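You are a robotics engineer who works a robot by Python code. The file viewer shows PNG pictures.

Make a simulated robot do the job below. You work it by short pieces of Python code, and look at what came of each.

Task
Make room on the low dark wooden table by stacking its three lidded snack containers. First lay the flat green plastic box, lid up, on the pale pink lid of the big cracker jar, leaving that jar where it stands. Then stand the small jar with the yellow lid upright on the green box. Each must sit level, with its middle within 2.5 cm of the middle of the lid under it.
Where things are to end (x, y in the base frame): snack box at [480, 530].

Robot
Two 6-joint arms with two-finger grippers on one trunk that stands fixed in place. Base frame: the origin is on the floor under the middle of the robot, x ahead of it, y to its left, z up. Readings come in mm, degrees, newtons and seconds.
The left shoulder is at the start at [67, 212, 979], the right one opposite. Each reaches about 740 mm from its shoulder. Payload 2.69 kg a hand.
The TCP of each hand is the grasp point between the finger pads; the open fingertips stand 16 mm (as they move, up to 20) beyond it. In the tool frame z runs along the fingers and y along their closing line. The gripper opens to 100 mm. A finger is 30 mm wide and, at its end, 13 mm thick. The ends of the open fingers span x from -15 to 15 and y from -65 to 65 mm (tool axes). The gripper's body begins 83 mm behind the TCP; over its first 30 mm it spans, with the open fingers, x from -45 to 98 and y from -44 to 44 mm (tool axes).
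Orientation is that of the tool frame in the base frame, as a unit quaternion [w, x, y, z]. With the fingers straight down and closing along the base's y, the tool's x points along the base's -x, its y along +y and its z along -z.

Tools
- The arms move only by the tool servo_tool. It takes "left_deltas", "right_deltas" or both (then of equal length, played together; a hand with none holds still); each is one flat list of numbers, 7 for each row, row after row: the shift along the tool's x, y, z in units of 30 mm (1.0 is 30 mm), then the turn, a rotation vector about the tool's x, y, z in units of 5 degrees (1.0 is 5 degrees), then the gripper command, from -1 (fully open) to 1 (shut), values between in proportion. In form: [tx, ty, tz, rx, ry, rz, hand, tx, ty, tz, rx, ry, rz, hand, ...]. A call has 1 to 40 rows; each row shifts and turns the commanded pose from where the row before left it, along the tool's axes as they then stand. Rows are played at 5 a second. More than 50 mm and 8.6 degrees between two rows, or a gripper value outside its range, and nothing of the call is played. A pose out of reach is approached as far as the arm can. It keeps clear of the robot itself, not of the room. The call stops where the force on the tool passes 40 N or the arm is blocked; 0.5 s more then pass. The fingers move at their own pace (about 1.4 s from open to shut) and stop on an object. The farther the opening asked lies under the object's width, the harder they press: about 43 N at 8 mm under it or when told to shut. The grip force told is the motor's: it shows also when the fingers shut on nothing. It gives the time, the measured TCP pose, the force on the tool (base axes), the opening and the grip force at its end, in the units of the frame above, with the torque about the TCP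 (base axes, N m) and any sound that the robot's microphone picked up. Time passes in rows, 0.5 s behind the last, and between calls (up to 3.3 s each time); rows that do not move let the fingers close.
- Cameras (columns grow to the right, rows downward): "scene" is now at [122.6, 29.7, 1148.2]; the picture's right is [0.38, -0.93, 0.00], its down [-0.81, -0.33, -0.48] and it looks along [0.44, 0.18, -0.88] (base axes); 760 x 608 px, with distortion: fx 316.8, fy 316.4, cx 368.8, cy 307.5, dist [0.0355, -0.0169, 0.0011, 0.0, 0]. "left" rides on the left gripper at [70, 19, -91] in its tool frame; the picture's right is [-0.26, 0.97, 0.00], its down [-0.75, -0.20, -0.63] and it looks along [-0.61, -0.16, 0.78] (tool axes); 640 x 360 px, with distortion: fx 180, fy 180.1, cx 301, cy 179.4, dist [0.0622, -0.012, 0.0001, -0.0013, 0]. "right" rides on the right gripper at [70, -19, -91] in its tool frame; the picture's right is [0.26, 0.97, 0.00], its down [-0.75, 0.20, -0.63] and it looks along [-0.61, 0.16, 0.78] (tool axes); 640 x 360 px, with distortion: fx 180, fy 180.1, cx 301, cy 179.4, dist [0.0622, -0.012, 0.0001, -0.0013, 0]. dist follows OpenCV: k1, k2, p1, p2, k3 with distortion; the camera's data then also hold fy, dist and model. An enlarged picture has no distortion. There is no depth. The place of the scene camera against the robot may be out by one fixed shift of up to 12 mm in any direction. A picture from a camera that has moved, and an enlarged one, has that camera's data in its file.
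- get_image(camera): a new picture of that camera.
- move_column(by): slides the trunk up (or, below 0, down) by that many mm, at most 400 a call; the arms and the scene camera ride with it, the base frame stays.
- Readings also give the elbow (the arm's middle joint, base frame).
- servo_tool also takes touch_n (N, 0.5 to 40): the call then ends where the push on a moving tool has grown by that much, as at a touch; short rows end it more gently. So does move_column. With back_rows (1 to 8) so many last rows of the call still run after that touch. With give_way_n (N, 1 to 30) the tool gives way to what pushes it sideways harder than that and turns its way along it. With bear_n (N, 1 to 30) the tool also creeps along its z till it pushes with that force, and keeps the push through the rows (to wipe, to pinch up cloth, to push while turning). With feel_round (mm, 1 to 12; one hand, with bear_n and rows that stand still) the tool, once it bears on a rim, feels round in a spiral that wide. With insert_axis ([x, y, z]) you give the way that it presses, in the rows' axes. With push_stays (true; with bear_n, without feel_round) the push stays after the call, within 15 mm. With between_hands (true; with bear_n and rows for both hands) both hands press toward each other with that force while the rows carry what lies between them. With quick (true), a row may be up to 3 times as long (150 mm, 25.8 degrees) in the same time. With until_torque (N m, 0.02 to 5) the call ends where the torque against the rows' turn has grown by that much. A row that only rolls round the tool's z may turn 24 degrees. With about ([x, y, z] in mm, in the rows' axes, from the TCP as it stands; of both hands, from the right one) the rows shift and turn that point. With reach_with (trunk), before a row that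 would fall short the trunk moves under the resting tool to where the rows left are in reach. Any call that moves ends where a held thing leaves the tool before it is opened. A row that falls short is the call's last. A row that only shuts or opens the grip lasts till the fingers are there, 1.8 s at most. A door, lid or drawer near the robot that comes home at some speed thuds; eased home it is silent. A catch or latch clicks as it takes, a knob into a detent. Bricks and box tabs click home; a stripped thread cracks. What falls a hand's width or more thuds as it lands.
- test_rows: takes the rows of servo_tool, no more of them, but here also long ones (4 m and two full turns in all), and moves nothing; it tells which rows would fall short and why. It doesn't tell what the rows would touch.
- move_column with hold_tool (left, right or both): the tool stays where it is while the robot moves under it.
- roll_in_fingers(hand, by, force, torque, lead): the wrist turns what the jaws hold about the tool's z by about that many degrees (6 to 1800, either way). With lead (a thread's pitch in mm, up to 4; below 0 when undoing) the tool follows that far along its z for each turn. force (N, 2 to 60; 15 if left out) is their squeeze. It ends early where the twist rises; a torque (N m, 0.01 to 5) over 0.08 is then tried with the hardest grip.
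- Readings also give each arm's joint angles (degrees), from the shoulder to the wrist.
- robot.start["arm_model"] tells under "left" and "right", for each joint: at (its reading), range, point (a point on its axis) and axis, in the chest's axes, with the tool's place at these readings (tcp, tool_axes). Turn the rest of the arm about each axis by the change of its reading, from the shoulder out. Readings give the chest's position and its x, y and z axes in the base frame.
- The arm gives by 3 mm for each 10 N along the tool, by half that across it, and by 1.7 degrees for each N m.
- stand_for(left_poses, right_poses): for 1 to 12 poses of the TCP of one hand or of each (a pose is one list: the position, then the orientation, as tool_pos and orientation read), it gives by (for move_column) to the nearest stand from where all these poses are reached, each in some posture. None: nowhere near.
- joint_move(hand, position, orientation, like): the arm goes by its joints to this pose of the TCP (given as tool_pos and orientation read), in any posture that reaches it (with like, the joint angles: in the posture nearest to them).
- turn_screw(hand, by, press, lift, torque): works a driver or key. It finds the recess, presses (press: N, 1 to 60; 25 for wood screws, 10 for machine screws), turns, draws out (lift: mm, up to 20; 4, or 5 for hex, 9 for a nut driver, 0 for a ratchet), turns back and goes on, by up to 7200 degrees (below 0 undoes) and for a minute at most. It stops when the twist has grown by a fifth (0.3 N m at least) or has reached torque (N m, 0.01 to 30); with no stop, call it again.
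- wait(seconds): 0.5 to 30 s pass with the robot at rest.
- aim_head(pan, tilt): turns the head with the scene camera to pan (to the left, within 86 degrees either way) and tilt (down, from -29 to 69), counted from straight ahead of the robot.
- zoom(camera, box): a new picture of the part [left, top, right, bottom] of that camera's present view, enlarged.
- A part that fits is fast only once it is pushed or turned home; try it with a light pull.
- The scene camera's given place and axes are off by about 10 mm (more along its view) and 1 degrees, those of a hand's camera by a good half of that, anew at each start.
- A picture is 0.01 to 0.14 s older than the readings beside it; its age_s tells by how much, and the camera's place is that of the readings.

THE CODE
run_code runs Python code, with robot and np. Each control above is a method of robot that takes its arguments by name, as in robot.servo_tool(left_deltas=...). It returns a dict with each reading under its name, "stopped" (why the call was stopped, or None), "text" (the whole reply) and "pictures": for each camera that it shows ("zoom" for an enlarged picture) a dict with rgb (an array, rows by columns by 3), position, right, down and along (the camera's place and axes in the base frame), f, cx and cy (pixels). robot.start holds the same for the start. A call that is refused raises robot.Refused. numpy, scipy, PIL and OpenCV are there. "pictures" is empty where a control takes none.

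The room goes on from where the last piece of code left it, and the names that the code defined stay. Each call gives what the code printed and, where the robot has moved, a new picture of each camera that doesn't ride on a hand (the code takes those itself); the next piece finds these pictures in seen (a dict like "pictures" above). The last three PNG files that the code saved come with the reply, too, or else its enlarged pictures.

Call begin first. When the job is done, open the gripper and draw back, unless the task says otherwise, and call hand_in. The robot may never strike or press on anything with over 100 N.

Request:
begin()

```text
The code runs in /workdir/runs/start0.
time_s: 0.0
left_tool_pos: [264.2, 351.3, 758.6]
left_orientation: [0.0, -0.001, 1.0, 0.0]
left_ft_force: [0.8, -0.1, 0.6]
left_moment: [0.02, 0.0, 0.0]
left_width: 100.1
left_finger_force: 0.0
left_joint angles: [-10.0, 97.9, 0.0, 124.7, -88.8, 77.5, -147.7]
left_elbow: [86.2, 499.0, 1014.9]
right_tool_pos: [521.2, 78.2, 832.2]
right_orientation: [-0.001, -0.001, 1.0, 0.0]
right_ft_force: [0.0, -0.2, 0.4]
right_moment: [0.04, 0.0, 0.02]
right_width: 100.0
right_finger_force: 0.0
right_joint angles: [89.1, -7.8, 0.0, 28.5, -163.9, 109.6, -148.5]
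right_elbow: [349.6, -86.8, 981.8]
trunk travel left (down, up): [-537.0, 403.0]
chest position: [0.8, -0.2, 979.3]
chest axes: [[1.0, 0.0, -0.0001], [0.0, 1.0, -0.0002], [0.0001, 0.0002, 1.0]]
head pan, tilt: [22.1, 61.3]
at 0 s; pictures: scene
```

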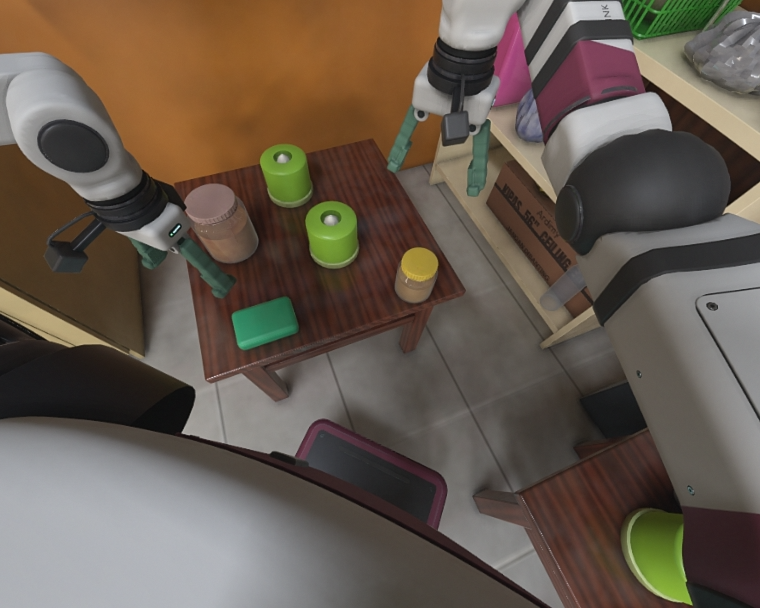

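```python
import json
from PIL import Image
print({k:v for k,v in robot.start.items() if k not in('pictures','text')})
def save(p,name):
    Image.fromarray(p['rgb']).save(name)
def info(p):
    print({k:(np.round(v,4).tolist() if not isinstance(v,(str,type(None))) else v) for k,v in p.items() if k!='rgb'})
info(robot.start['pictures']['scene'])
z=robot.zoom(camera='scene',box=[150,120,480,400]);info(z['pictures']['zoom']);save(z['pictures']['zoom'],'z.png')
l=robot.get_image(camera='left');info(l['pictures']['left']);save(l['pictures']['left'],'l.png')
r=robot.get_image(camera='right');info(r['pictures']['right']);save(r['pictures']['right'],'r.png')
```

```text
{'stopped': None, 'time_s': 0.0, 'left_tool_pos': [264.2, 351.3, 758.6], 'left_orientation': [0.0, -0.001, 1.0, 0.0], 'left_ft_force': [0.8, -0.1, 0.6], 'left_moment': [0.02, 0.0, 0.0], 'left_width': 100.1, 'left_finger_force': 0.0, 'left_joint angles': [-10.0, 97.9, 0.0, 124.7, -88.8, 77.5, -147.7], 'left_elbow': [86.2, 499.0, 1014.9], 'right_tool_pos': [521.2, 78.2, 832.2], 'right_orientation': [-0.001, -0.001, 1.0, 0.0], 'right_ft_force': [0.0, -0.2, 0.4], 'right_moment': [0.04, 0.0, 0.02], 'right_width': 100.0, 'right_finger_force': 0.0, 'right_joint angles': [89.1, -7.8, 0.0, 28.5, -163.9, 109.6, -148.5], 'right_elbow': [349.6, -86.8, 981.8], 'trunk travel left (down, up)': [-537.0, 403.0], 'chest position': [0.8, -0.2, 979.3], 'chest axes': [[1.0, 0.0, -0.0001], [0.0, 1.0, -0.0002], [0.0001, 0.0002, 1.0]], 'head pan, tilt': [22.1, 61.3], 'arm_model': {'left': {'at': [-10.04, 97.91, 0.0, 124.71, -88.82, 77.49, -147.73], 'range': [[-66.0, 170.0], [-23.0, 147.0], [0.0, 0.0], [2.0, 144.0], [-164.0, 164.0], [-115.0, 115.0], [-172.0, 172.0]], 'point': [[69.9, 147.8, 0.1], [66.5, 212.0, 0.4], [64.1, 297.4, 12.5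], [85.6, 498.1, 36.1], [162.5, 482.0, 20.4], [264.3, 350.5, -14.3], [264.3, 350.5, -69.3]], 'axis': [[0.0, -0.9553, -0.2957], [0.9847, 0.0516, -0.1664], [0.0, 0.0, 0.0], [-0.1719, 0.1333, -0.976], [-0.8255, 0.5212, 0.2166], [0.5339, 0.8455, 0.0003], [-0.0001, -0.0002, 1.0]], 'slides': [False, False, False, False, False, False, False], 'tcp': [264.3, 350.5, -219.3], 'tool_axes': [[-1.0, 0.0, -0.0001], [0.0, 1.0, 0.0002], [0.0001, 0.0002, -1.0]]}, 'right': {'at': [89.12, -7.77, 0.0, 28.55, -163.87, 109.59, -148.54], 'range': [[-66.0, 170.0], [-23.0, 147.0], [0.0, 0.0], [2.0, 144.0], [-164.0, 164.0], [-115.0, 115.0], [-172.0, 172.0]], 'point': [[69.9, -148.2, 0.0], [88.8, -206.9, 17.9], [167.1, -172.5, 6.0], [350.0, -84.0, 4.6], [422.1, -48.9, 4.9], [521.0, 78.3, 58.6], [521.0, 78.3, 3.6]], 'axis': [[0.0, -0.9554, 0.2953], [-0.0152, -0.2953, -0.9553], [0.0, 0.0, 0.0], [0.4219, -0.8681, 0.2616], [0.8036, 0.4916, 0.3355], [-0.5219, 0.853, 0.0001], [0.0002, 0.0002, -1.0]], 'slides': [False, False, False, False, False, False, False], 'tcp': [521.0, 78.4, -146.4], 'tool_axes': [[-1.0, 0.0, -0.0002], [0.0, 1.0, 0.0002], [0.0002, 0.0002, -1.0]]}}}
{'position': [122.6, 29.7, 1148.2], 'right': [0.3768, -0.9263, 0.0001], 'down': [-0.8126, -0.3306, -0.4801], 'along': [0.4447, 0.1808, -0.8772], 'f': 316.8, 'cx': 368.8, 'cy': 307.5, 'fy': 316.4, 'dist': [0.0355, -0.0169, 0.0011, 0.0, 0.0], 'model': 'radial', 'age_s': 0.022}
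{'position': [122.6, 29.7, 1148.2], 'right': [0.3768, -0.9263, 0.0001], 'down': [-0.8126, -0.3306, -0.4801], 'along': [0.4447, 0.1808, -0.8772], 'f': 690.6, 'cx': 494.6, 'cy': 405.7, 'age_s': 0.022}
{'position': [193.2, 369.6, 850.4], 'right': [0.2591, 0.9659, 0.0001], 'down': [0.7506, -0.2013, 0.6294], 'along': [0.6079, -0.1631, -0.7771], 'f': 180.0, 'cx': 301.0, 'cy': 179.4, 'fy': 180.1, 'dist': [0.0622, -0.012, 0.0001, -0.0013, 0.0], 'model': 'radial', 'age_s': 0.032}
{'position': [450.6, 60.7, 923.7], 'right': [-0.2587, 0.966, 0.0007], 'down': [0.7509, 0.2007, 0.6292], 'along': [0.6076, 0.1633, -0.7772], 'f': 180.0, 'cx': 301.0, 'cy': 179.4, 'fy': 180.1, 'dist': [0.0622, -0.012, 0.0001, -0.0013, 0.0], 'model': 'radial', 'age_s': 0.037}
at 0 s; pictures: z.png, l.png, r.png
```

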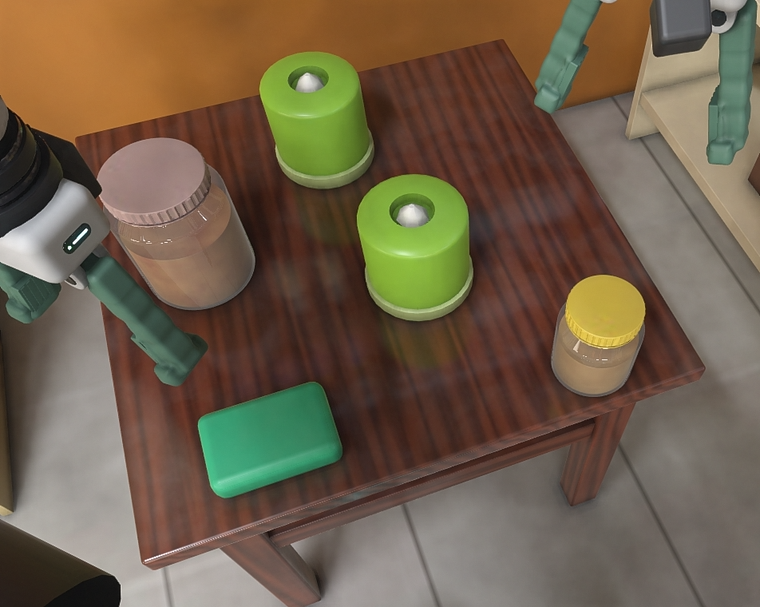

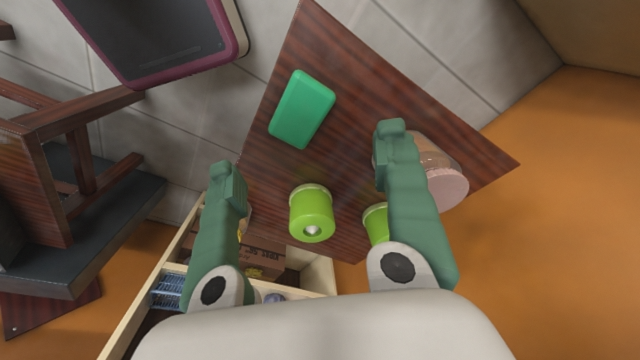

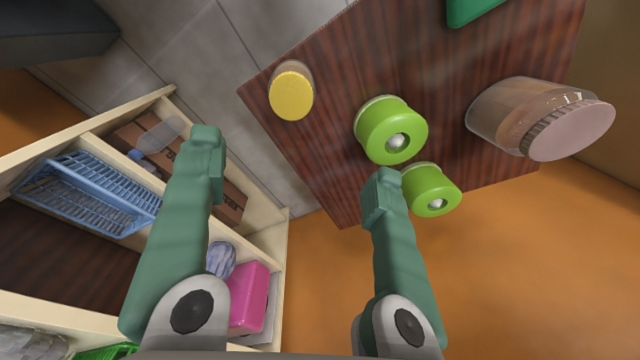

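```python
import cv2
from scipy.spatial.transform import Rotation as Rot
def K(p): return np.array([[p['f'],0,p['cx']],[0,p.get('fy',p['f']),p['cy']],[0,0,1.]])
def Rm(p): return np.array([p['right'],p['down'],p['along']],float).T
def ray(p,u,v):
    d=np.array(p.get('dist',[0,0,0,0,0]),float)
    n=cv2.undistortPoints(np.array([[[u,v]]],float),K(p),d)[0,0]
    r=Rm(p)@np.array([n[0],n[1],1]);return np.array(p['position'],float),r/np.linalg.norm(r)
def onz(p,u,v,z):
    o,d=ray(p,u,v);return o+d*(z-o[2])/d[2]
def tri(*obs):
    A=np.zeros((3,3));b=np.zeros(3);rs=[]
    for p,u,v in obs:
        o,d=ray(p,u,v);M=np.eye(3)-np.outer(d,d);A+=M;b+=M@o;rs.append((o,M))
    x=np.linalg.solve(A,b);return np.round(x,1),[round(float(np.linalg.norm(M@(x-o))),1) for o,M in rs]
def proj(p,X):
    X=np.atleast_2d(np.array(X,float));c=(X-np.array(p['position']))@Rm(p)
    return cv2.projectPoints(c,np.zeros(3),np.zeros(3),K(p),np.array(p.get('dist',[0,0,0,0,0]),float))[0][:,0]
S0=robot.start['pictures']['scene'];Z0=z['pictures']['zoom'];L0=l['pictures']['left'];R0=r['pictures']['right']
print('corner FR',tri((Z0,704,370),(R0,238,90)))
print('corner BR',tri((Z0,503,40),(R0,340,229)))
print('corner BL',tri((Z0,76,137),(R0,539,171),(L0,520,164)))
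print('yellow',tri((Z0,606,305),(R0,291,96)))
print('pink',tri((Z0,152,176),(R0,572,131)))
print('green1',tri((Z0,412,213),(R0,396,142),(L0,312,230)))
print('green2',tri((Z0,308,80),(R0,437,204)))
print('box',tri((Z0,268,432),(L0,302,108)))
zl=robot.zoom(camera='left',box=[220,40,500,260]);save(zl['pictures']['zoom'],'zl.png')
zr=robot.zoom(camera='right',box=[220,0,640,240]);save(zr['pictures']['zoom'],'zr.png')
ZL0=zl['pictures']['zoom'];ZR0=zr['pictures']['zoom']
```

```text
corner FR (array([575.4, -36.5, 509.3]), [4.3, 4.3])
corner BR (array([971.9, 357.7, 527.3]), [17.7, 17.7])
corner BL (array([600.9, 830.2, 478.7]), [33.5, 12.3, 21.4])
yellow (array([526.9,  73.5, 626.9]), [7.7, 7.7])
pink (array([475.2, 531.7, 644.9]), [18.5, 18.5])
green1 (array([573.8, 301.6, 588.5]), [19.2, 8.7, 11.0])
green2 (array([707.2, 501.4, 603.6]), [17.3, 17.3])
box (array([302.3, 345.5, 545.6]), [14.8, 14.8])
at 0 s; pictures: zl.png, zr.png
```

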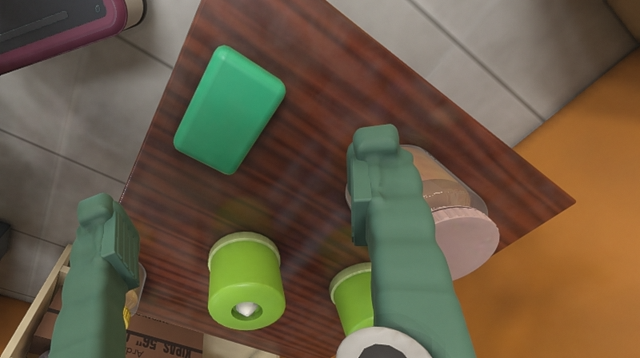

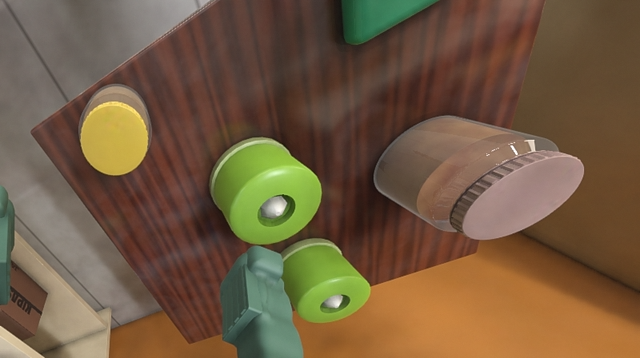

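```python
print(onz(S0,543,347,0),onz(S0,432,183,0),onz(S0,143,355,0),onz(S0,283,398,0),onz(S0,408,351,0))
ims=[];HS=[]
for pan,tilt in [(-35,40),(10,30),(60,40)]:
    a=robot.aim_head(pan=pan,tilt=tilt)
    g=robot.get_image(camera='scene')['pictures']['scene'];HS.append(g);save(g,f'h{pan}.png')
print(a['text'])
```

```text
[ 796.68252477 -417.17409442    0.        ] [1518.2388256  240.3839598    0.       ] [195.31511192 978.05990437   0.        ] [249.73757894 410.6061679    0.        ] [584.92507156  55.24417457   0.        ]
time_s: 4.8
left_tool_pos: [264.2, 351.3, 758.6]
left_orientation: [0.0, -0.001, 1.0, 0.0]
left_ft_force: [-0.1, -0.1, 0.2]
left_moment: [0.0, -0.03, -0.04]
left_width: 100.1
left_finger_force: 0.1
left_joint angles: [-10.0, 97.9, 0.0, 124.7, -88.8, 77.5, -147.7]
left_elbow: [86.2, 499.0, 1014.9]
right_tool_pos: [521.2, 78.2, 832.2]
right_orientation: [-0.001, -0.001, 1.0, 0.0]
right_ft_force: [0.5, 0.1, 0.0]
right_moment: [-0.01, -0.03, 0.05]
right_width: 100.0
right_finger_force: 0.0
right_joint angles: [89.1, -7.8, 0.0, 28.5, -163.9, 109.6, -148.5]
right_elbow: [349.6, -86.8, 981.8]
trunk travel left (down, up): [-537.0, 403.0]
chest position: [0.8, -0.2, 979.3]
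chest axes: [[1.0, 0.0, -0.0001], [0.0, 1.0, -0.0002], [0.0001, 0.0002, 1.0]]
head pan, tilt: [60.1, 40.0]
at 5 s; pictures: scene, h-35.png, h10.png, h60.png
```

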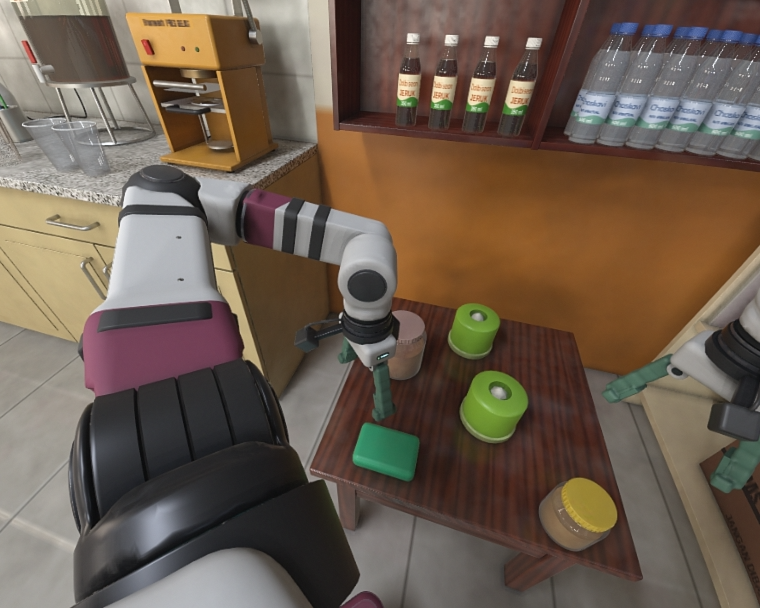

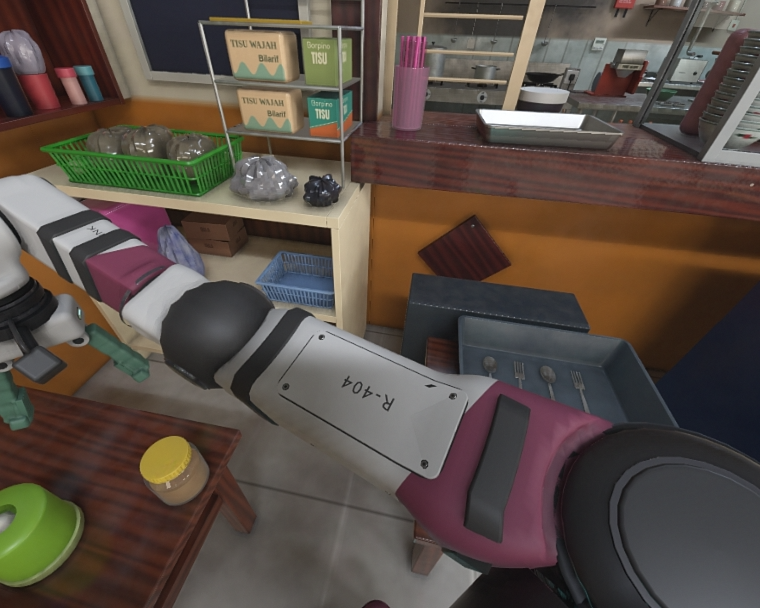

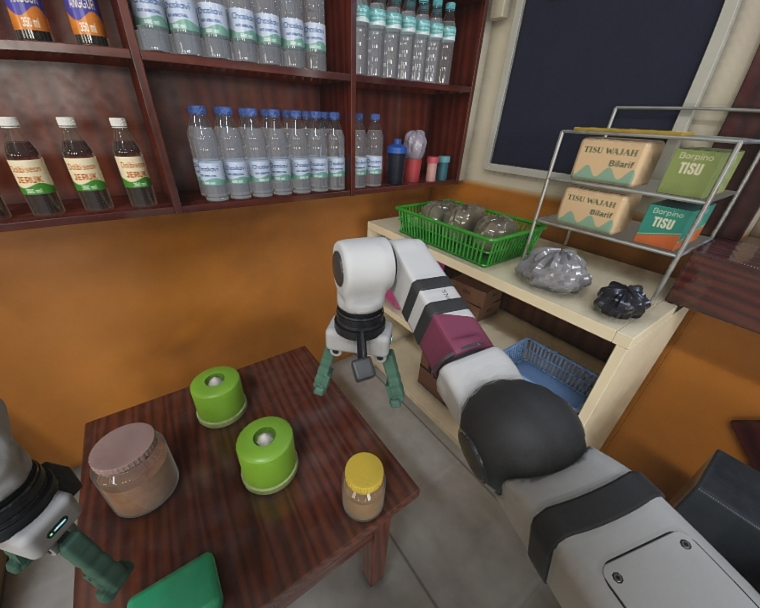

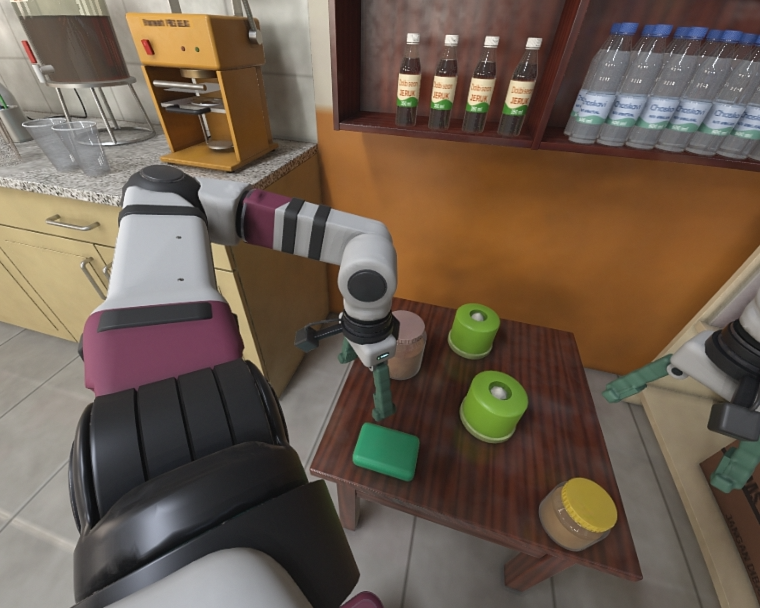

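```python
def q2R(q): return Rot.from_quat([q[1],q[2],q[3],q[0]])
def R2q(R):
    x=R.as_quat();return [x[3],x[0],x[1],x[2]]
DOWN=q2R([0,0,1,0])
def down(yaw,pitch=0):  # yaw about base z; pitch>0 : fingers lean outward (toward +x before yaw)
    return Rot.from_euler('z',yaw,degrees=True)*Rot.from_euler('y',-pitch,degrees=True)*DOWN
state={'last':a}
grip={'left':-1.0,'right':-1.0}
def pose(h):
    s=state['last'];return np.array(s[h+'_tool_pos'],float),q2R(s[h+'_orientation'])
def rows_to(h,P,R,g=None,step=25,astep=5,start=None):
    p0,R0_=start if start is not None else pose(h)
    g=grip[h] if g is None else g
    P=np.array(P,float);rv=(R0_.inv()*R).as_rotvec()
    n=int(max(1,np.ceil(np.linalg.norm(P-p0)/step),np.ceil(np.degrees(np.linalg.norm(rv))/astep)))
    rows=[];Rc=R0_
    for i in range(n):
        d=Rc.inv().apply((P-p0)/n)
        rows.append(list(d/30)+list(np.degrees(rv/n)/5)+[g]);Rc=Rc*Rot.from_rotvec(rv/n)
    return rows
def brief(s,h):
    print(h,'t',s['time_s'],'pos',s[h+'_tool_pos'],'q',s[h+'_orientation'],'F',s[h+'_ft_force'],'M',s[h+'_moment'],'w',s[h+'_width'],'gf',s[h+'_finger_force'],'stopped',s['stopped'])
def flat(rows): return [float(x) for r in rows for x in r]
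def move(h,P,R=None,g=None,step=25,astep=5,hold=0,**kw):
    if R is None:R=pose(h)[1]
    if g is not None: grip[h]=g
    rows=rows_to(h,P,R,None,step,astep)+[[0]*6+[grip[h]]]*hold
    for i in range(0,len(rows),40):
        s=robot.servo_tool(**{h+'_deltas':flat(rows[i:i+40])},**kw);state['last']=s
        if s['stopped']:break
    brief(s,h);return s
def test(h,P,R,start=None):
    rows=rows_to(h,P,R,None,40,8,start)
    t=robot.test_rows(**{h+'_deltas':flat(rows)});print(t['text'])
def shot(c,name=None):
    s=robot.get_image(camera=c);p=s['pictures'][c]
    if c!='scene':
        P,R=pose(c);p['tool']=(P,R)
    if name:save(p,name)
    return p
a=robot.aim_head(pan=35,tilt=55);state['last']=a
test('left',[330,380,800],down(0))
test('left',[420,420,820],down(45))
test('right',[420,-120,850],down(20))
```

```text
every row is in reach
left hand would fall short: row 5, 6 (row 5: joint 5 at its end (1 is at the shoulder); short by 11.0 mm and 3.0 degrees; the last pose is in reach with the trunk moved by -50.0 mm; with reach_with the robot looks for a place from which the rows are in reach)
right hand would fall short: row 1, 2, 3, 4, 5, 6 (row 1: joint 4 at its end (1 is at the shoulder); short by 34.0 mm and 3.0 degrees; no clear posture reaches the last pose from here; with reach_with the robot looks for a place from which the rows are in reach)
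at 6 s; pictures: scene
```

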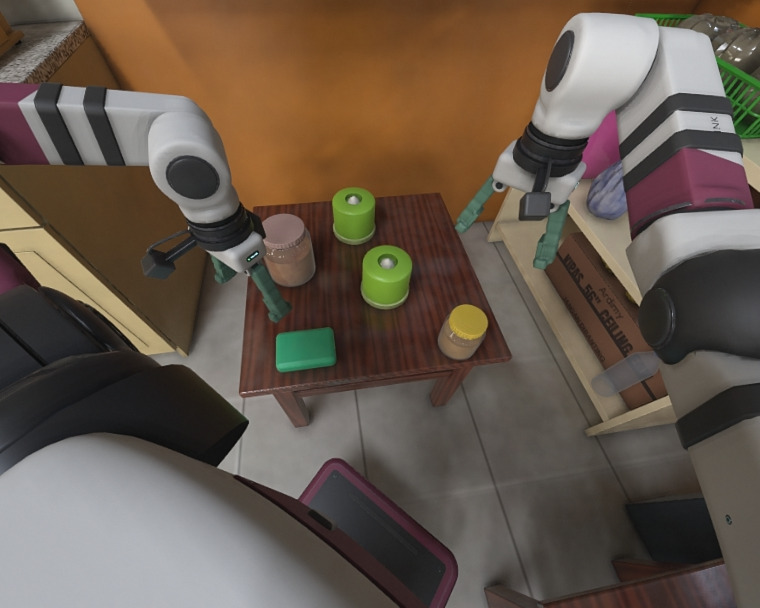

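```python
from scipy.optimize import least_squares
AM=robot.start['arm_model']
def fk(h,q,chest=None,pts=False):
    m=AM[h];T=np.eye(4);P=[]
    if chest is None: chest=np.array(state['last']['chest position'])
    for i in range(7):
        P.append(T[:3,:3]@np.array(m['point'][i])+T[:3,3]+chest)
        ax=np.array(m['axis'][i],float)
        if np.linalg.norm(ax)<.5: continue
        R=Rot.from_rotvec(ax/np.linalg.norm(ax)*np.radians(q[i]-m['at'][i])).as_matrix();p=np.array(m['point'][i])
        A=np.eye(4);A[:3,:3]=R;A[:3,3]=p-R@p;T=T@A
    pos=T[:3,:3]@np.array(m['tcp'])+T[:3,3]+chest
    R=Rot.from_matrix(T[:3,:3]@np.array(m['tool_axes']).T)
    return (pos,R,np.array(P)) if pts else (pos,R)
IDX=[0,1,3,4,5,6]
def ik(h,P,R,q0,chest=None):
    rg=np.array(AM[h]['range'])[IDX]
    def f(x):
        q=np.zeros(7);q[IDX]=x;p,r=fk(h,q,chest)
        return np.r_[p-P,(R.inv()*r).as_rotvec()*200]
    x0=np.clip(np.array(q0,float)[IDX],rg[:,0]+.01,rg[:,1]-.01)
    s=least_squares(f,x0,bounds=(rg[:,0],rg[:,1]),max_nfev=60)
    q=np.zeros(7);q[IDX]=s.x;return q,np.linalg.norm(s.fun)
def allik(h,P,R,chest=None,n=25):
    rng=np.random.default_rng(0);rg=np.array(AM[h]['range']);out=[]
    for i in range(n):
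        q,e=ik(h,np.array(P,float),R,rng.uniform(rg[:,0],rg[:,1]),chest)
        if e<1 and not any(np.abs(q-o).max()<3 for o in out):out.append(q)
    return out
np.set_printoptions(suppress=True,precision=2,linewidth=160)
for h,P,R in [('right',[521,78,832],down(0)),('right',[400,-150,800],down(0)),('right',[400,-100,780],down(40)),('left',[310,370,500],down(0)),('left',[310,370,500],down(40)),('left',[480,530,680],down(40)),('left',[480,530,780],down(40)),('left',[520,70,560],down(0))]:
    print(h,P)
    for q in allik(h,P,R):print('   ',q,fk(h,q,pts=True)[2][3])
```

```text
right [521, 78, 832]
    [  88.66   -7.85    0.     29.32 -164.    109.99 -148.44] [350.91 -84.52 981.64]
right [400, -150, 800]
right [400, -100, 780]
left [310, 370, 500]
    [ -5.14  20.5    0.   100.89  20.59 -95.3    2.3 ] [ 70.81 313.03 708.83]
left [310, 370, 500]
    [  -4.27   39.18    0.     86.03 -140.52   82.85 -143.8 ] [ 76.99 394.02 755.28]
    [ -5.15  20.5    0.   100.9   20.59 -95.3   42.3 ] [ 70.79 313.03 708.83]
left [480, 530, 680]
    [ 42.9   45.96   0.    48.08  37.2  -99.75  23.24] [275.55 391.69 866.69]
left [480, 530, 780]
    [  48.43   52.47    0.     57.51   41.93 -114.63   27.56] [278.97 408.66 905.47]
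left [520, 70, 560]
    [ 46.96 -14.28   0.    43.58  -5.06 -88.11  22.69] [282.81 110.18 800.1 ]
at 6 s; pictures: none, as the robot has not moved
```

```python
L0['tool']=(np.array(robot.start['left_tool_pos']),q2R(robot.start['left_orientation']))
R0['tool']=(np.array(robot.start['right_tool_pos']),q2R(robot.start['right_orientation']))
LV=[L0]
q=state['last']['left_joint angles']
for P,R in [([330,380,800],down(0)),([350,450,780],down(20)),([300,420,780],down(45)),([330,300,760],down(45)),([230,300,760],down(30))]:
    q,e=ik('left',np.array(P,float),R,q);print(P,q,round(e,1))
```

```text
[330, 380, 800] [  13.06   81.99    0.    107.9   -93.32  104.19 -157.76] 0.0
[350, 450, 780] [   9.18   83.25    0.     91.24  -96.35   98.91 -156.02] 0.0
[300, 420, 780] [ -16.81  107.55    0.    105.35  -76.7    70.65 -124.53] 4.6
[330, 300, 760] [  17.34   61.42    0.    119.72 -105.62  115.    -99.67] 12.1
[230, 300, 760] [   0.59   82.54    0.    139.38  -94.44   96.02 -100.65] 0.0
at 6 s; pictures: none, as the robot has not moved
```

```python
for i,(P,R) in enumerate([([330,380,800],down(0)),([350,450,780],down(20)),([240,310,760],down(30))]):
    s=move('left',P,R,hold=2);print(s['left_joint angles'])
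    LV.append(shot('left',f'l{i}.png'))
```

```text
left t 7.3 pos [331.0, 379.3, 800.1] q [-0.001, -0.001, 1.0, -0.001] F [0.2, 0.4, -0.7] M [0.02, 0.0, 0.01] w 100.1 gf 0.1 stopped None
[14.3, 80.9, 0.0, 107.7, -93.8, 105.7, -157.5]
left t 8.6 pos [349.4, 451.0, 780.5] q [0.001, -0.172, 0.985, 0.001] F [-0.5, -0.1, 0.3] M [-0.01, 0.02, 0.0] w 100.1 gf 0.1 stopped None
[9.3, 83.3, 0.0, 91.3, -96.4, 98.9, -156.2]
left t 10.7 pos [239.6, 309.8, 761.4] q [0.002, -0.258, 0.966, 0.003] F [0.1, 0.2, 0.4] M [0.0, -0.04, -0.02] w 100.1 gf 0.0 stopped None
[0.4, 84.1, 0.0, 136.4, -94.1, 94.6, -103.8]
at 11 s; pictures: scene, l0.png, l1.png, l2.png
```

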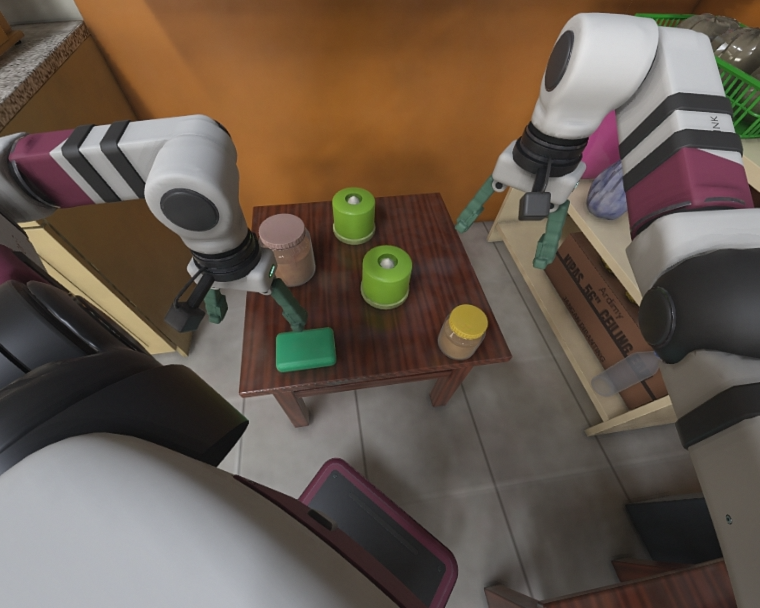

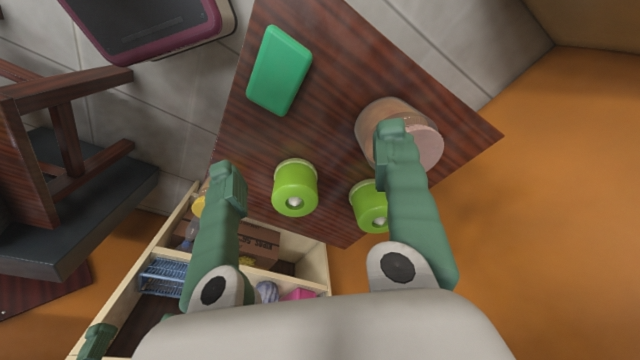

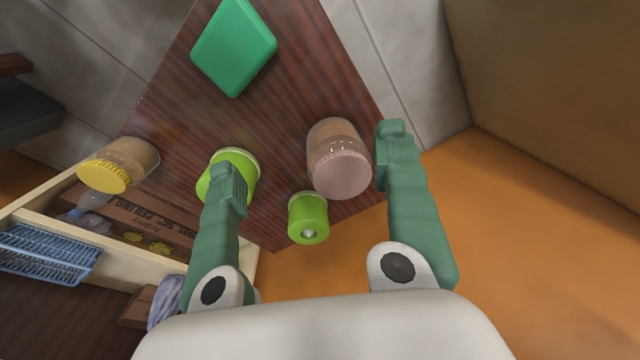

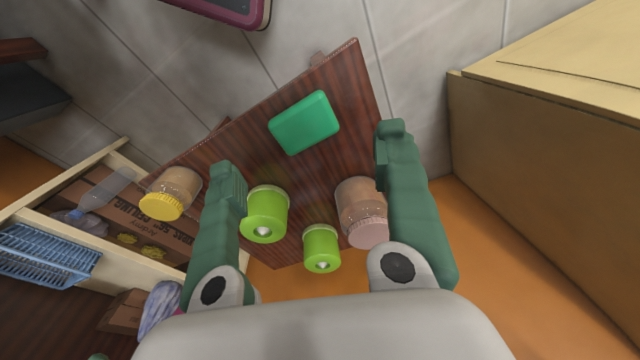

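```python
def PZ(P,R): return [float(x) for x in list(P)+list(R2q(R))]
poses=[PZ([310,370,490],down(-50)),PZ([310,370,720],down(-50)),PZ([480,530,670],down(-20)),PZ([480,530,800],down(0)),PZ([525,70,540],down(0)),PZ([525,70,800],down(0))]
print(robot.stand_for(left_poses=poses)['text'])
for dz in [0,50,100]:
    ch=np.array([0.8,-.2,979.3+dz]);print('dz',dz)
    for p in poses:
        print(p[:3],[np.round(q).tolist() for q in allik('left',p[:3],q2R(p[3:]),ch,12)])
ch=np.array([0.8,-.2,1079.3])
for P,R in [([400,-200,830],down(0)),([420,-150,830],down(30)),([380,-200,850],down(0,20)),([450,-200,900],down(0,30))]:
    print(P,[(np.round(q).tolist(),np.round(fk('right',q,ch,True)[2][3]).tolist()) for q in allik('right',P,R,ch,20)])
```

```text
by: None
dz 0
[310.0, 370.0, 490.0] [[-4.0, 38.0, 0.0, 84.0, -142.0, 81.0, 125.0], [-5.0, 20.0, 0.0, 98.0, 20.0, -93.0, -49.0]]
[310.0, 370.0, 720.0] [[2.0, 73.0, 0.0, 112.0, -105.0, 98.0, 152.0], [-2.0, 67.0, 0.0, 139.0, 74.0, -106.0, -4.0], [-52.0, 141.0, 0.0, 111.0, -51.0, 25.0, 135.0]]
[480.0, 530.0, 670.0] [[48.0, 55.0, 0.0, 21.0, -141.0, 87.0, 122.0], [43.0, 45.0, 0.0, 46.0, 36.0, -98.0, -38.0]]
[480.0, 530.0, 800.0] [[54.0, 63.0, 0.0, 34.0, -141.0, 107.0, 146.0]]
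[525.0, 70.0, 540.0] [[51.0, -13.0, 0.0, 32.0, -3.0, -80.0, 24.0]]
[525.0, 70.0, 800.0] []
dz 50
[310.0, 370.0, 490.0] [[-2.0, 33.0, 0.0, 71.0, -145.0, 73.0, 119.0], [-3.0, 17.0, 0.0, 85.0, 17.0, -82.0, -52.0]]
[310.0, 370.0, 720.0] [[-1.0, 64.0, 0.0, 110.0, -115.0, 98.0, 148.0], [-3.0, 49.0, 0.0, 134.0, 56.0, -115.0, -15.0]]
[480.0, 530.0, 670.0] [[50.0, 41.0, 0.0, 23.0, 32.0, -83.0, -46.0], [53.0, 41.0, 0.0, 16.0, 31.0, -79.0, -48.0]]
[480.0, 530.0, 800.0] [[49.0, 60.0, 0.0, 33.0, -139.0, 100.0, 146.0], [46.0, 51.0, 0.0, 56.0, 41.0, -111.0, -13.0]]
[525.0, 70.0, 540.0] []
[525.0, 70.0, 800.0] []
dz 100
[310.0, 370.0, 490.0] [[3.0, 29.0, 0.0, 54.0, -147.0, 61.0, 112.0], [1.0, 15.0, 0.0, 67.0, 16.0, -70.0, -56.0]]
[310.0, 370.0, 720.0] [[-3.0, 56.0, 0.0, 105.0, -124.0, 96.0, 142.0], [-4.0, 36.0, 0.0, 126.0, 40.0, -115.0, -29.0]]
[480.0, 530.0, 670.0] []
[480.0, 530.0, 800.0] [[47.0, 57.0, 0.0, 27.0, -140.0, 93.0, 144.0], [43.0, 47.0, 0.0, 51.0, 38.0, -103.0, -15.0]]
[525.0, 70.0, 540.0] []
[525.0, 70.0, 800.0] []
[400, -200, 830] []
[420, -150, 830] []
[380, -200, 850] []
[450, -200, 900] []
at 11 s; pictures: scene
```

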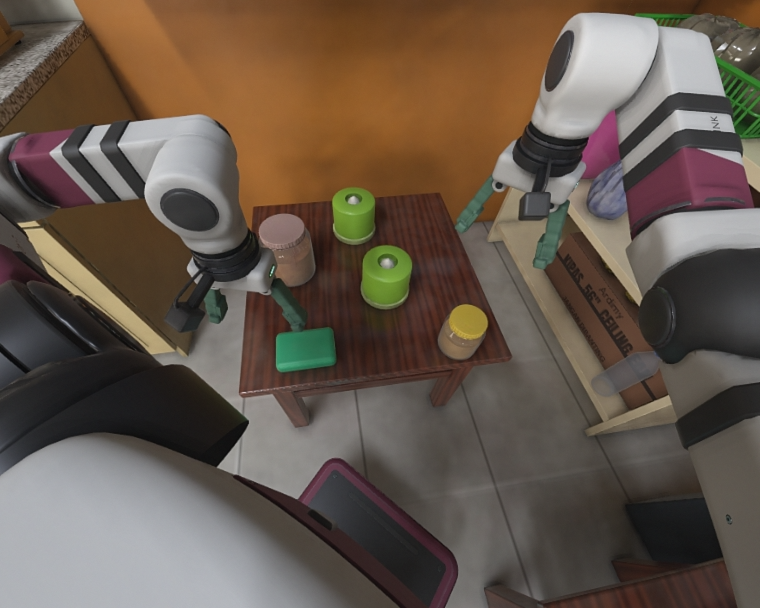

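```python
print('other table corner',onz(S0,520,493,470),onz(S0,648,430,470),'roll',onz(S0,660,550,560))
H=HS[0];print('tray',onz(H,460,320,600),onz(H,460,380,600),'shelf top corner',onz(H,335,222,800),onz(H,335,222,900))
for q in [[89,20,0,50,-160,100,-148],[75,25,0,70,-150,100,-148],[60,30,0,90,-140,90,-148],[65,40,0,85,-140,100,-148],[50,45,0,95,-130,90,-148]]:
    p,R,pts=fk('right',q,pts=True);print(q,np.round(p),'z',R.apply([0,0,1]),'elbow',np.round(pts[3]),'wrist',np.round(pts[5]))
```

```text
other table corner [ 212.64 -231.87  470.  ] [ 418.85 -447.76  470.  ] roll [ 205.52 -399.68  560.  ]
tray [ 519.08 -630.98  600.  ] [ 380.99 -480.4   600.  ] shelf top corner [ 863.82 -455.27  800.  ] [ 673.85 -352.07  900.  ]
[89, 20, 0, 50, -160, 100, -148] [ 663. -104. 1011.] z [ 0.6   0.08 -0.8 ] elbow [ 377. -214. 1023.] wrist [ 540. -119. 1174.]
[75, 25, 0, 70, -150, 100, -148] [ 646. -130.  981.] z [ 0.66  0.18 -0.73] elbow [ 371. -260.  959.] wrist [ 511. -167. 1131.]
[60, 30, 0, 90, -140, 90, -148] [ 620. -140.  963.] z [ 0.77  0.31 -0.56] elbow [ 344. -305.  896.] wrist [ 462. -203. 1077.]
[65, 40, 0, 85, -140, 100, -148] [ 615. -226.  985.] z [ 0.74  0.11 -0.67] elbow [ 340. -342.  940.] wrist [ 464. -248. 1122.]
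[50, 45, 0, 95, -130, 90, -148] [ 589. -237.  924.] z [ 0.74  0.2  -0.64] elbow [ 298. -381.  889.] wrist [ 436. -278. 1055.]
at 11 s; pictures: none, as the robot has not moved
```

```python
def jrows(h,q1,n=None):
    q0=np.array(state['last'][h+'_joint angles']);q1=np.array(q1,float)
    n=n or int(np.ceil(np.abs(q1-q0).max()/3))
    rows=[];cur=pose(h)
    for i in range(1,n+1):
        nxt=fk(h,q0+(q1-q0)*i/n);rows+=rows_to(h,nxt[0],nxt[1],None,35,7,cur);cur=nxt
    return rows
qt=[42,42,0,88,-135,105,-148]
p,R,pts=fk('right',qt,pts=True);print(p,R.apply([0,0,1]),pts[3],pts[5])
rows=jrows('right',qt);print(len(rows))
t=robot.test_rows(right_deltas=flat(rows));print(t['text'])
if 'every row' in t['text']:
    s=robot.servo_tool(right_deltas=flat(rows));state['last']=s;brief(s,'right');print(s['right_joint angles'],s['right_elbow'])
    R1=shot('right','r1.png')
```

```text
[ 542.55 -283.62  794.04] [ 0.39  0.07 -0.92] [ 278.7  -378.27  851.97] [ 462.38 -297.9   982.18]
20
every row is in reach
right t 15.1 pos [541.1, -284.0, 794.0] q [0.192, 0.165, 0.965, 0.07] F [-0.3, 0.9, -0.6] M [-0.01, -0.02, 0.0] w 100.0 gf 0.0 stopped None
[42.0, 42.3, 0.0, 88.1, -134.6, 105.0, -148.0] [279.7, -379.5, 853.7]
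at 15 s; pictures: scene, r1.png
```

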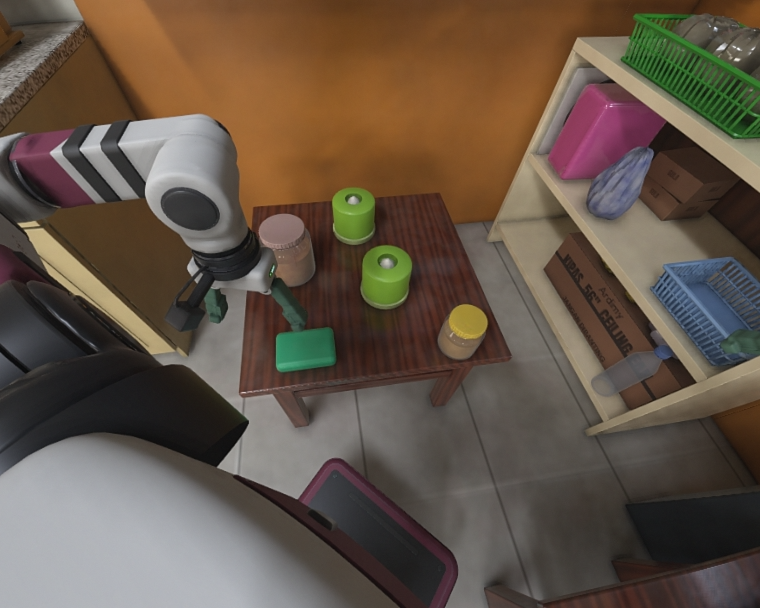

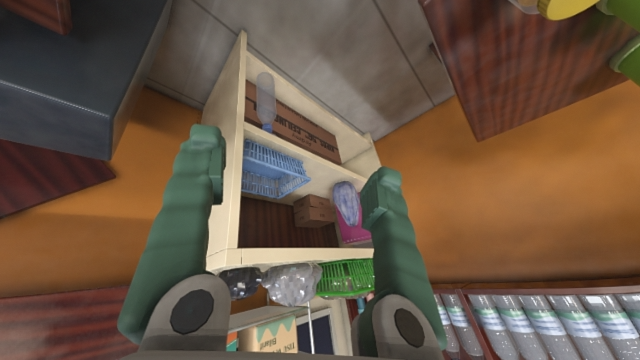

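```python
Pt,Rt=np.array([380,340,790.]),down(0,25)
sol=allik('left',Pt,Rt);print(sol)
qb=[q for q in sol if q[5]<0][0]
q0=np.array(state['last']['left_joint angles'])
for t in np.linspace(0,1,11):
    p,R,pts=fk('left',q0+(qb-q0)*t,pts=True);print(round(t,1),np.round(p),R.apply([0,0,1]),np.round(pts[3]))
```

```text
[array([   7.65,   83.35,    0.  ,  121.94, -105.74,   78.95, -145.33]), array([-30.04, 124.53,   0.  , 143.55,  47.63, -35.95,  84.36])]
0.0 [241. 308. 762.] [ 0.  0. -1.] [ 99. 497. 950.]
0.1 [222. 257. 781.] [-0.07 -0.26 -0.96] [ 93. 499. 969.]
0.2 [214. 210. 814.] [-0.1  -0.5  -0.86] [ 89. 499. 988.]
0.3 [223. 173. 854.] [-0.08 -0.69 -0.72] [  87.  498. 1007.]
0.4 [249. 150. 890.] [ 0.02 -0.82 -0.57] [  86.  496. 1026.]
0.5 [290. 143. 915.] [ 0.17 -0.86 -0.47] [  89.  492. 1045.]
0.6 [338. 155. 921.] [ 0.36 -0.82 -0.44] [  93.  487. 1063.]
0.7 [381. 184. 906.] [ 0.52 -0.7  -0.5 ] [  99.  480. 1079.]
0.8 [407. 229. 872.] [ 0.6  -0.5  -0.62] [ 107.  473. 1095.]
0.9 [408. 283. 830.] [ 0.58 -0.26 -0.78] [ 116.  464. 1109.]
1.0 [380. 340. 790.] [ 0.42  0.   -0.91] [ 128.  455. 1121.]
at 15 s; pictures: none, as the robot has not moved
```

```python
ch=np.array([0.8,-.2,979.3+120])
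Pt,Rt=np.array([400,330,790.]),down(0,20)
sol=allik('left',Pt,Rt,ch);print(sol)
qb=[q for q in sol if q[5]<-60][0]
for t in np.linspace(0,1,11):
    p,R,pts=fk('left',q0+(qb-q0)*t,ch,pts=True);print(round(t,1),np.round(p),R.apply([0,0,1]),np.round(pts[3]))
```

```text
[array([   6.  ,   52.7 ,    0.  ,  111.59, -130.05,   89.42, -161.28]), array([   5.19,   26.19,    0.  ,  129.31,   26.59, -110.53,   18.66])]
0.0 [241. 309. 882.] [ 0.  0. -1.] [  99.  498. 1070.]
0.1 [265. 212. 911.] [ 0.11 -0.48 -0.87] [ 101.  493. 1042.]
0.2 [296. 148. 982.] [ 0.23 -0.81 -0.53] [ 103.  486. 1014.]
0.3 [ 336.  135. 1070.] [ 0.39 -0.91 -0.1 ] [105. 476. 987.]
0.4 [ 383.  173. 1140.] [ 0.59 -0.77  0.27] [107. 463. 961.]
0.5 [ 432.  246. 1166.] [ 0.78 -0.45  0.44] [110. 447. 937.]
0.6 [ 474.  325. 1136.] [ 0.93 -0.1   0.35] [113. 430. 914.]
0.7 [ 496.  381. 1058.] [0.99 0.16 0.06] [116. 409. 893.]
0.8 [492. 398. 956.] [ 0.91  0.24 -0.34] [119. 387. 875.]
0.9 [459. 376. 859.] [ 0.68  0.16 -0.71] [123. 363. 859.]
1.0 [400. 330. 790.] [ 0.34  0.   -0.94] [126. 338. 845.]
at 15 s; pictures: none, as the robot has not moved
```

```python
SV=[S0,shot('scene')]
s=robot.move_column(by=120);state['last']=s;brief(s,'left')
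LV.append(shot('left','l3.png'))
try:
    s=robot.joint_move(hand='left',position=Pt.tolist(),orientation=[float(x) for x in R2q(Rt)],like=qb.tolist());state['last']=s;print(s['text'])
    LV.append(shot('left','l4.png'))
except robot.Refused as e: print('refused',e)
```

```text
left t 17.2 pos [239.8, 308.7, 880.0] q [-0.001, -0.258, 0.966, 0.0] F [0.0, 0.1, -0.3] M [-0.02, 0.01, 0.01] w 100.1 gf 0.0 stopped None
time_s: 22.6
left_tool_pos: [412.7, 339.2, 782.4]
left_orientation: [0.194, 0.125, 0.971, -0.069]
left_ft_force: [0.5, 0.2, 0.2]
left_moment: [0.03, 0.03, -0.03]
left_width: 100.1
left_finger_force: 0.2
left_joint angles: [3.6, 54.3, 0.0, 99.2, -117.3, 76.1, 173.6]
left_elbow: [113.6, 445.8, 941.2]
right_tool_pos: [541.1, -283.0, 915.1]
right_orientation: [0.19, 0.166, 0.965, 0.069]
right_ft_force: [0.3, 0.1, -0.3]
right_moment: [0.0, 0.0, 0.0]
right_width: 100.0
right_finger_force: 0.0
right_joint angles: [40.8, 41.6, 0.0, 88.1, -135.4, 104.0, -148.3]
right_elbow: [274.0, -378.5, 976.1]
trunk travel left (down, up): [-666.0, 274.0]
chest position: [-0.1, -0.5, 1108.2]
chest axes: [[1.0, 0.0, -0.0001], [0.0, 1.0, -0.0002], [0.0001, 0.0002, 1.0]]
head pan, tilt: [34.9, 55.0]
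at 23 s; pictures: scene, l3.png, l4.png
```

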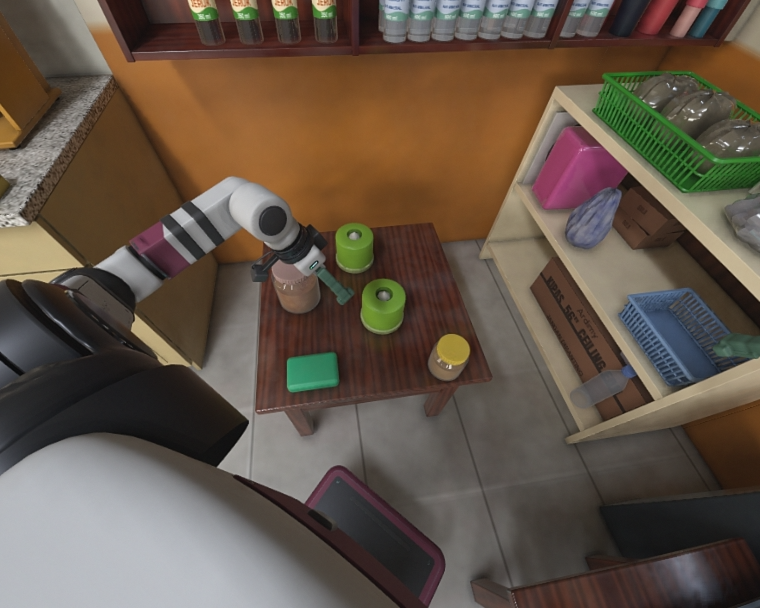

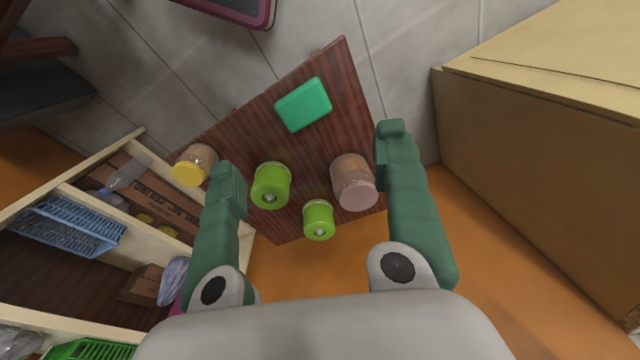

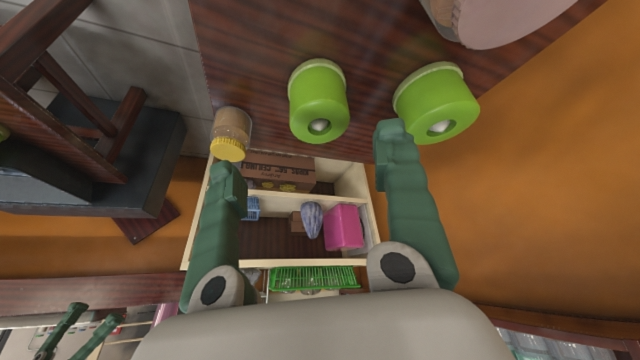

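```python
print(s['stopped'],[k for k in s.keys()])
def jac(h,q):
    p,R=fk(h,q);J=[]
    for i in IDX:
        q2=np.array(q,float);q2[i]+=.01;p2,R2=fk(h,q2)
        J.append(np.r_[(p2-p)/300,(R2*R.inv()).as_rotvec()]/np.radians(.01))
    return np.array(J).T
qn=np.array(state['last']['left_joint angles'])
way=[qn,np.array([5,40,0,95,-90,40,100.]),np.array([5,30,0,90,-40,0,50.]),np.array([5,25,0,90,0,-40,20.]),np.array([5,25,0,110,25,-95,10.])]
for a_,b_ in zip(way[:-1],way[1:]):
    for t in np.linspace(0,1,5):
        q=a_+(b_-a_)*t;p,R,pts=fk('left',q,pts=True);J=jac('left',q)
        print(np.round(q),np.round(p),R.apply([0,0,1]),'det',round(np.linalg.det(J),3))
```

```text
None ['stopped', 'text', 'time_s', 'left_tool_pos', 'left_orientation', 'left_ft_force', 'left_moment', 'left_width', 'left_finger_force', 'left_joint angles', 'left_elbow', 'right_tool_pos', 'right_orientation', 'right_ft_force', 'right_moment', 'right_width', 'right_finger_force', 'right_joint angles', 'right_elbow', 'trunk travel left (down, up)', 'chest position', 'chest axes', 'head pan, tilt', 'pictures']
[   4.   54.    0.   99. -117.   76.  174.] [413. 338. 783.] [ 0.36 -0.18 -0.91] det -0.604
[   4.   51.    0.   98. -110.   67.  155.] [439. 299. 801.] [ 0.48 -0.35 -0.8 ] det -0.588
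[   4.   47.    0.   97. -104.   58.  137.] [464. 268. 826.] [ 0.59 -0.48 -0.65] det -0.56
[  5.  44.   0.  96. -97.  49. 118.] [487. 250. 857.] [ 0.69 -0.55 -0.48] det -0.521
[  5.  40.   0.  95. -90.  40. 100.] [508. 244. 888.] [ 0.78 -0.56 -0.3 ] det -0.471
[  5.  40.   0.  95. -90.  40. 100.] [508. 244. 888.] [ 0.78 -0.56 -0.3 ] det -0.471
[  5.  38.   0.  94. -78.  30.  88.] [526. 259. 925.] [ 0.86 -0.51 -0.09] det -0.409
[  5.  35.   0.  92. -65.  20.  75.] [541. 291. 948.] [ 0.92 -0.38  0.05] det -0.33
[  5.  32.   0.  91. -52.  10.  62.] [553. 333. 950.] [ 0.97 -0.21  0.11] det -0.228
[  5.  30.   0.  90. -40.   0.  50.] [560. 376. 929.] [ 1.   -0.03  0.08] det -0.096
[  5.  30.   0.  90. -40.   0.  50.] [560. 376. 929.] [ 1.   -0.03  0.08] det -0.096
[  5.  29.   0.  90. -30. -10.  42.] [560. 411. 902.] [ 0.99  0.12 -0.01] det 0.056
[  5.  28.   0.  90. -20. -20.  35.] [555. 435. 863.] [ 0.96  0.23 -0.15] det 0.216
[  5.  26.   0.  90. -10. -30.  28.] [544. 446. 815.] [ 0.9   0.27 -0.33] det 0.374
[  5.  25.   0.  90.   0. -40.  20.] [528. 441. 764.] [ 0.82  0.25 -0.52] det 0.519
[  5.  25.   0.  90.   0. -40.  20.] [528. 441. 764.] [ 0.82  0.25 -0.52] det 0.519
[  5.  25.   0.  95.   6. -54.  18.] [509. 428. 748.] [ 0.72  0.22 -0.66] det 0.629
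[  5.  25.   0. 100.  12. -68.  15.] [485. 407. 736.] [ 0.6   0.15 -0.78] det 0.678
[  5.  25.   0. 105.  19. -81.  12.] [456. 381. 728.] [ 0.47  0.07 -0.88] det 0.668
[  5.  25.   0. 110.  25. -95.  10.] [421. 356. 727.] [ 0.31 -0.02 -0.95] det 0.606
at 23 s; pictures: none, as the robot has not moved
```

```python
rows=jrows('left',[5,35,0,92,-65,20,75]);print(len(rows))
t=robot.test_rows(left_deltas=flat(rows[:40]));print(t['text'])
if 'every row' in t['text']:
    s=robot.servo_tool(left_deltas=flat(rows[:40]));state['last']=s;brief(s,'left');print(s['left_joint angles'])
    qt=[5,28,0,92,-12,-30,28.];p,R=fk('left',qt);print(p)
    try:
        s=robot.joint_move(hand='left',position=p.tolist(),orientation=[float(x) for x in R2q(R)],like=qt);state['last']=s;brief(s,'left');print(s['left_joint angles'],s['chest position'])
    except robot.Refused as e: print('refused',e)
```

```text
33
every row is in reach
left t 29.6 pos [542.0, 293.6, 945.9] q [0.722, 0.287, 0.629, 0.026] F [0.3, 0.9, -0.8] M [0.02, 0.03, -0.03] w 100.1 gf 0.0 stopped None
[4.9, 35.2, 0.0, 92.2, -65.1, 20.0, 75.6]
[545.98 450.13 839.45]
left t 31.3 pos [546.1, 450.5, 837.9] q [0.579, -0.023, 0.799, 0.16] F [0.5, -0.3, -0.4] M [-0.02, -0.01, -0.03] w 100.1 gf 0.1 stopped None
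[5.0, 27.9, 0.0, 92.1, -12.0, -29.8, 28.0] [0.5, -0.9, 1107.1]
at 31 s; pictures: scene
```

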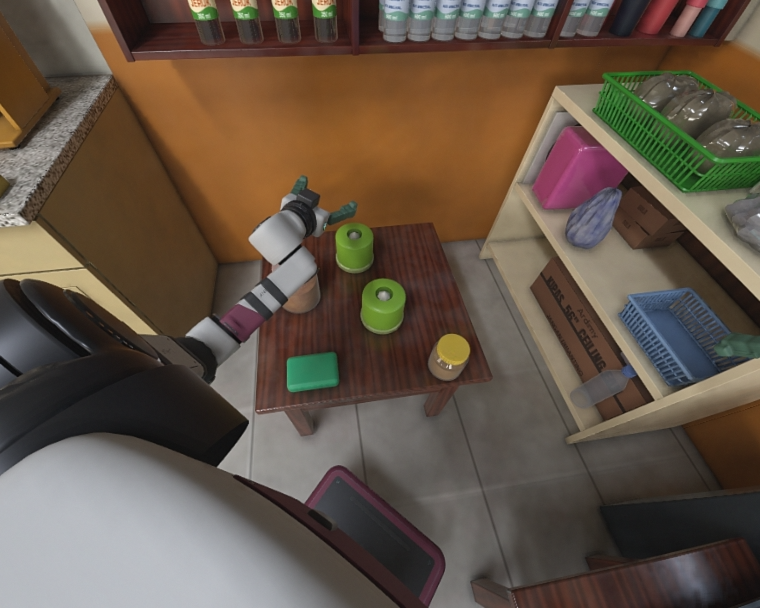

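```python
def plan(h,seq):
    q=np.array(state['last'][h+'_joint angles']);cur=pose(h)
    for P,R in seq:
        for t in np.linspace(0,1,5)[1:]:
            Pi=cur[0]+(np.array(P)-cur[0])*t;Ri=cur[1]*Rot.from_rotvec((cur[1].inv()*R).as_rotvec()*t)
            q,e=ik(h,Pi,Ri,q)
            if e>1:print('  short',Pi,round(e,1),q)
        print(P,np.round(q),'elbow',np.round(fk(h,q,pts=True)[2][3]));cur=(np.array(P,float),R)
seq=[([440,380,750],down(10,20)),([400,420,730],down(30,0)),([380,330,680],down(-10,0)),([330,350,650],down(-50,0))]
plan('left',seq)
```

```text
[440, 380, 750] [  8.  28.   0. 109.  24. -96.  20.] elbow [140. 346. 861.]
[400, 420, 730] [  13.   36.    0.   96.   38. -107.   38.] elbow [161. 377. 888.]
[380, 330, 680] [   8.   16.    0.  100.   17. -108.   -5.] elbow [143. 288. 838.]
[330, 350, 650] [  -1.   18.    0.  104.   18. -102.  -46.] elbow [ 90. 300. 833.]
at 31 s; pictures: none, as the robot has not moved
```

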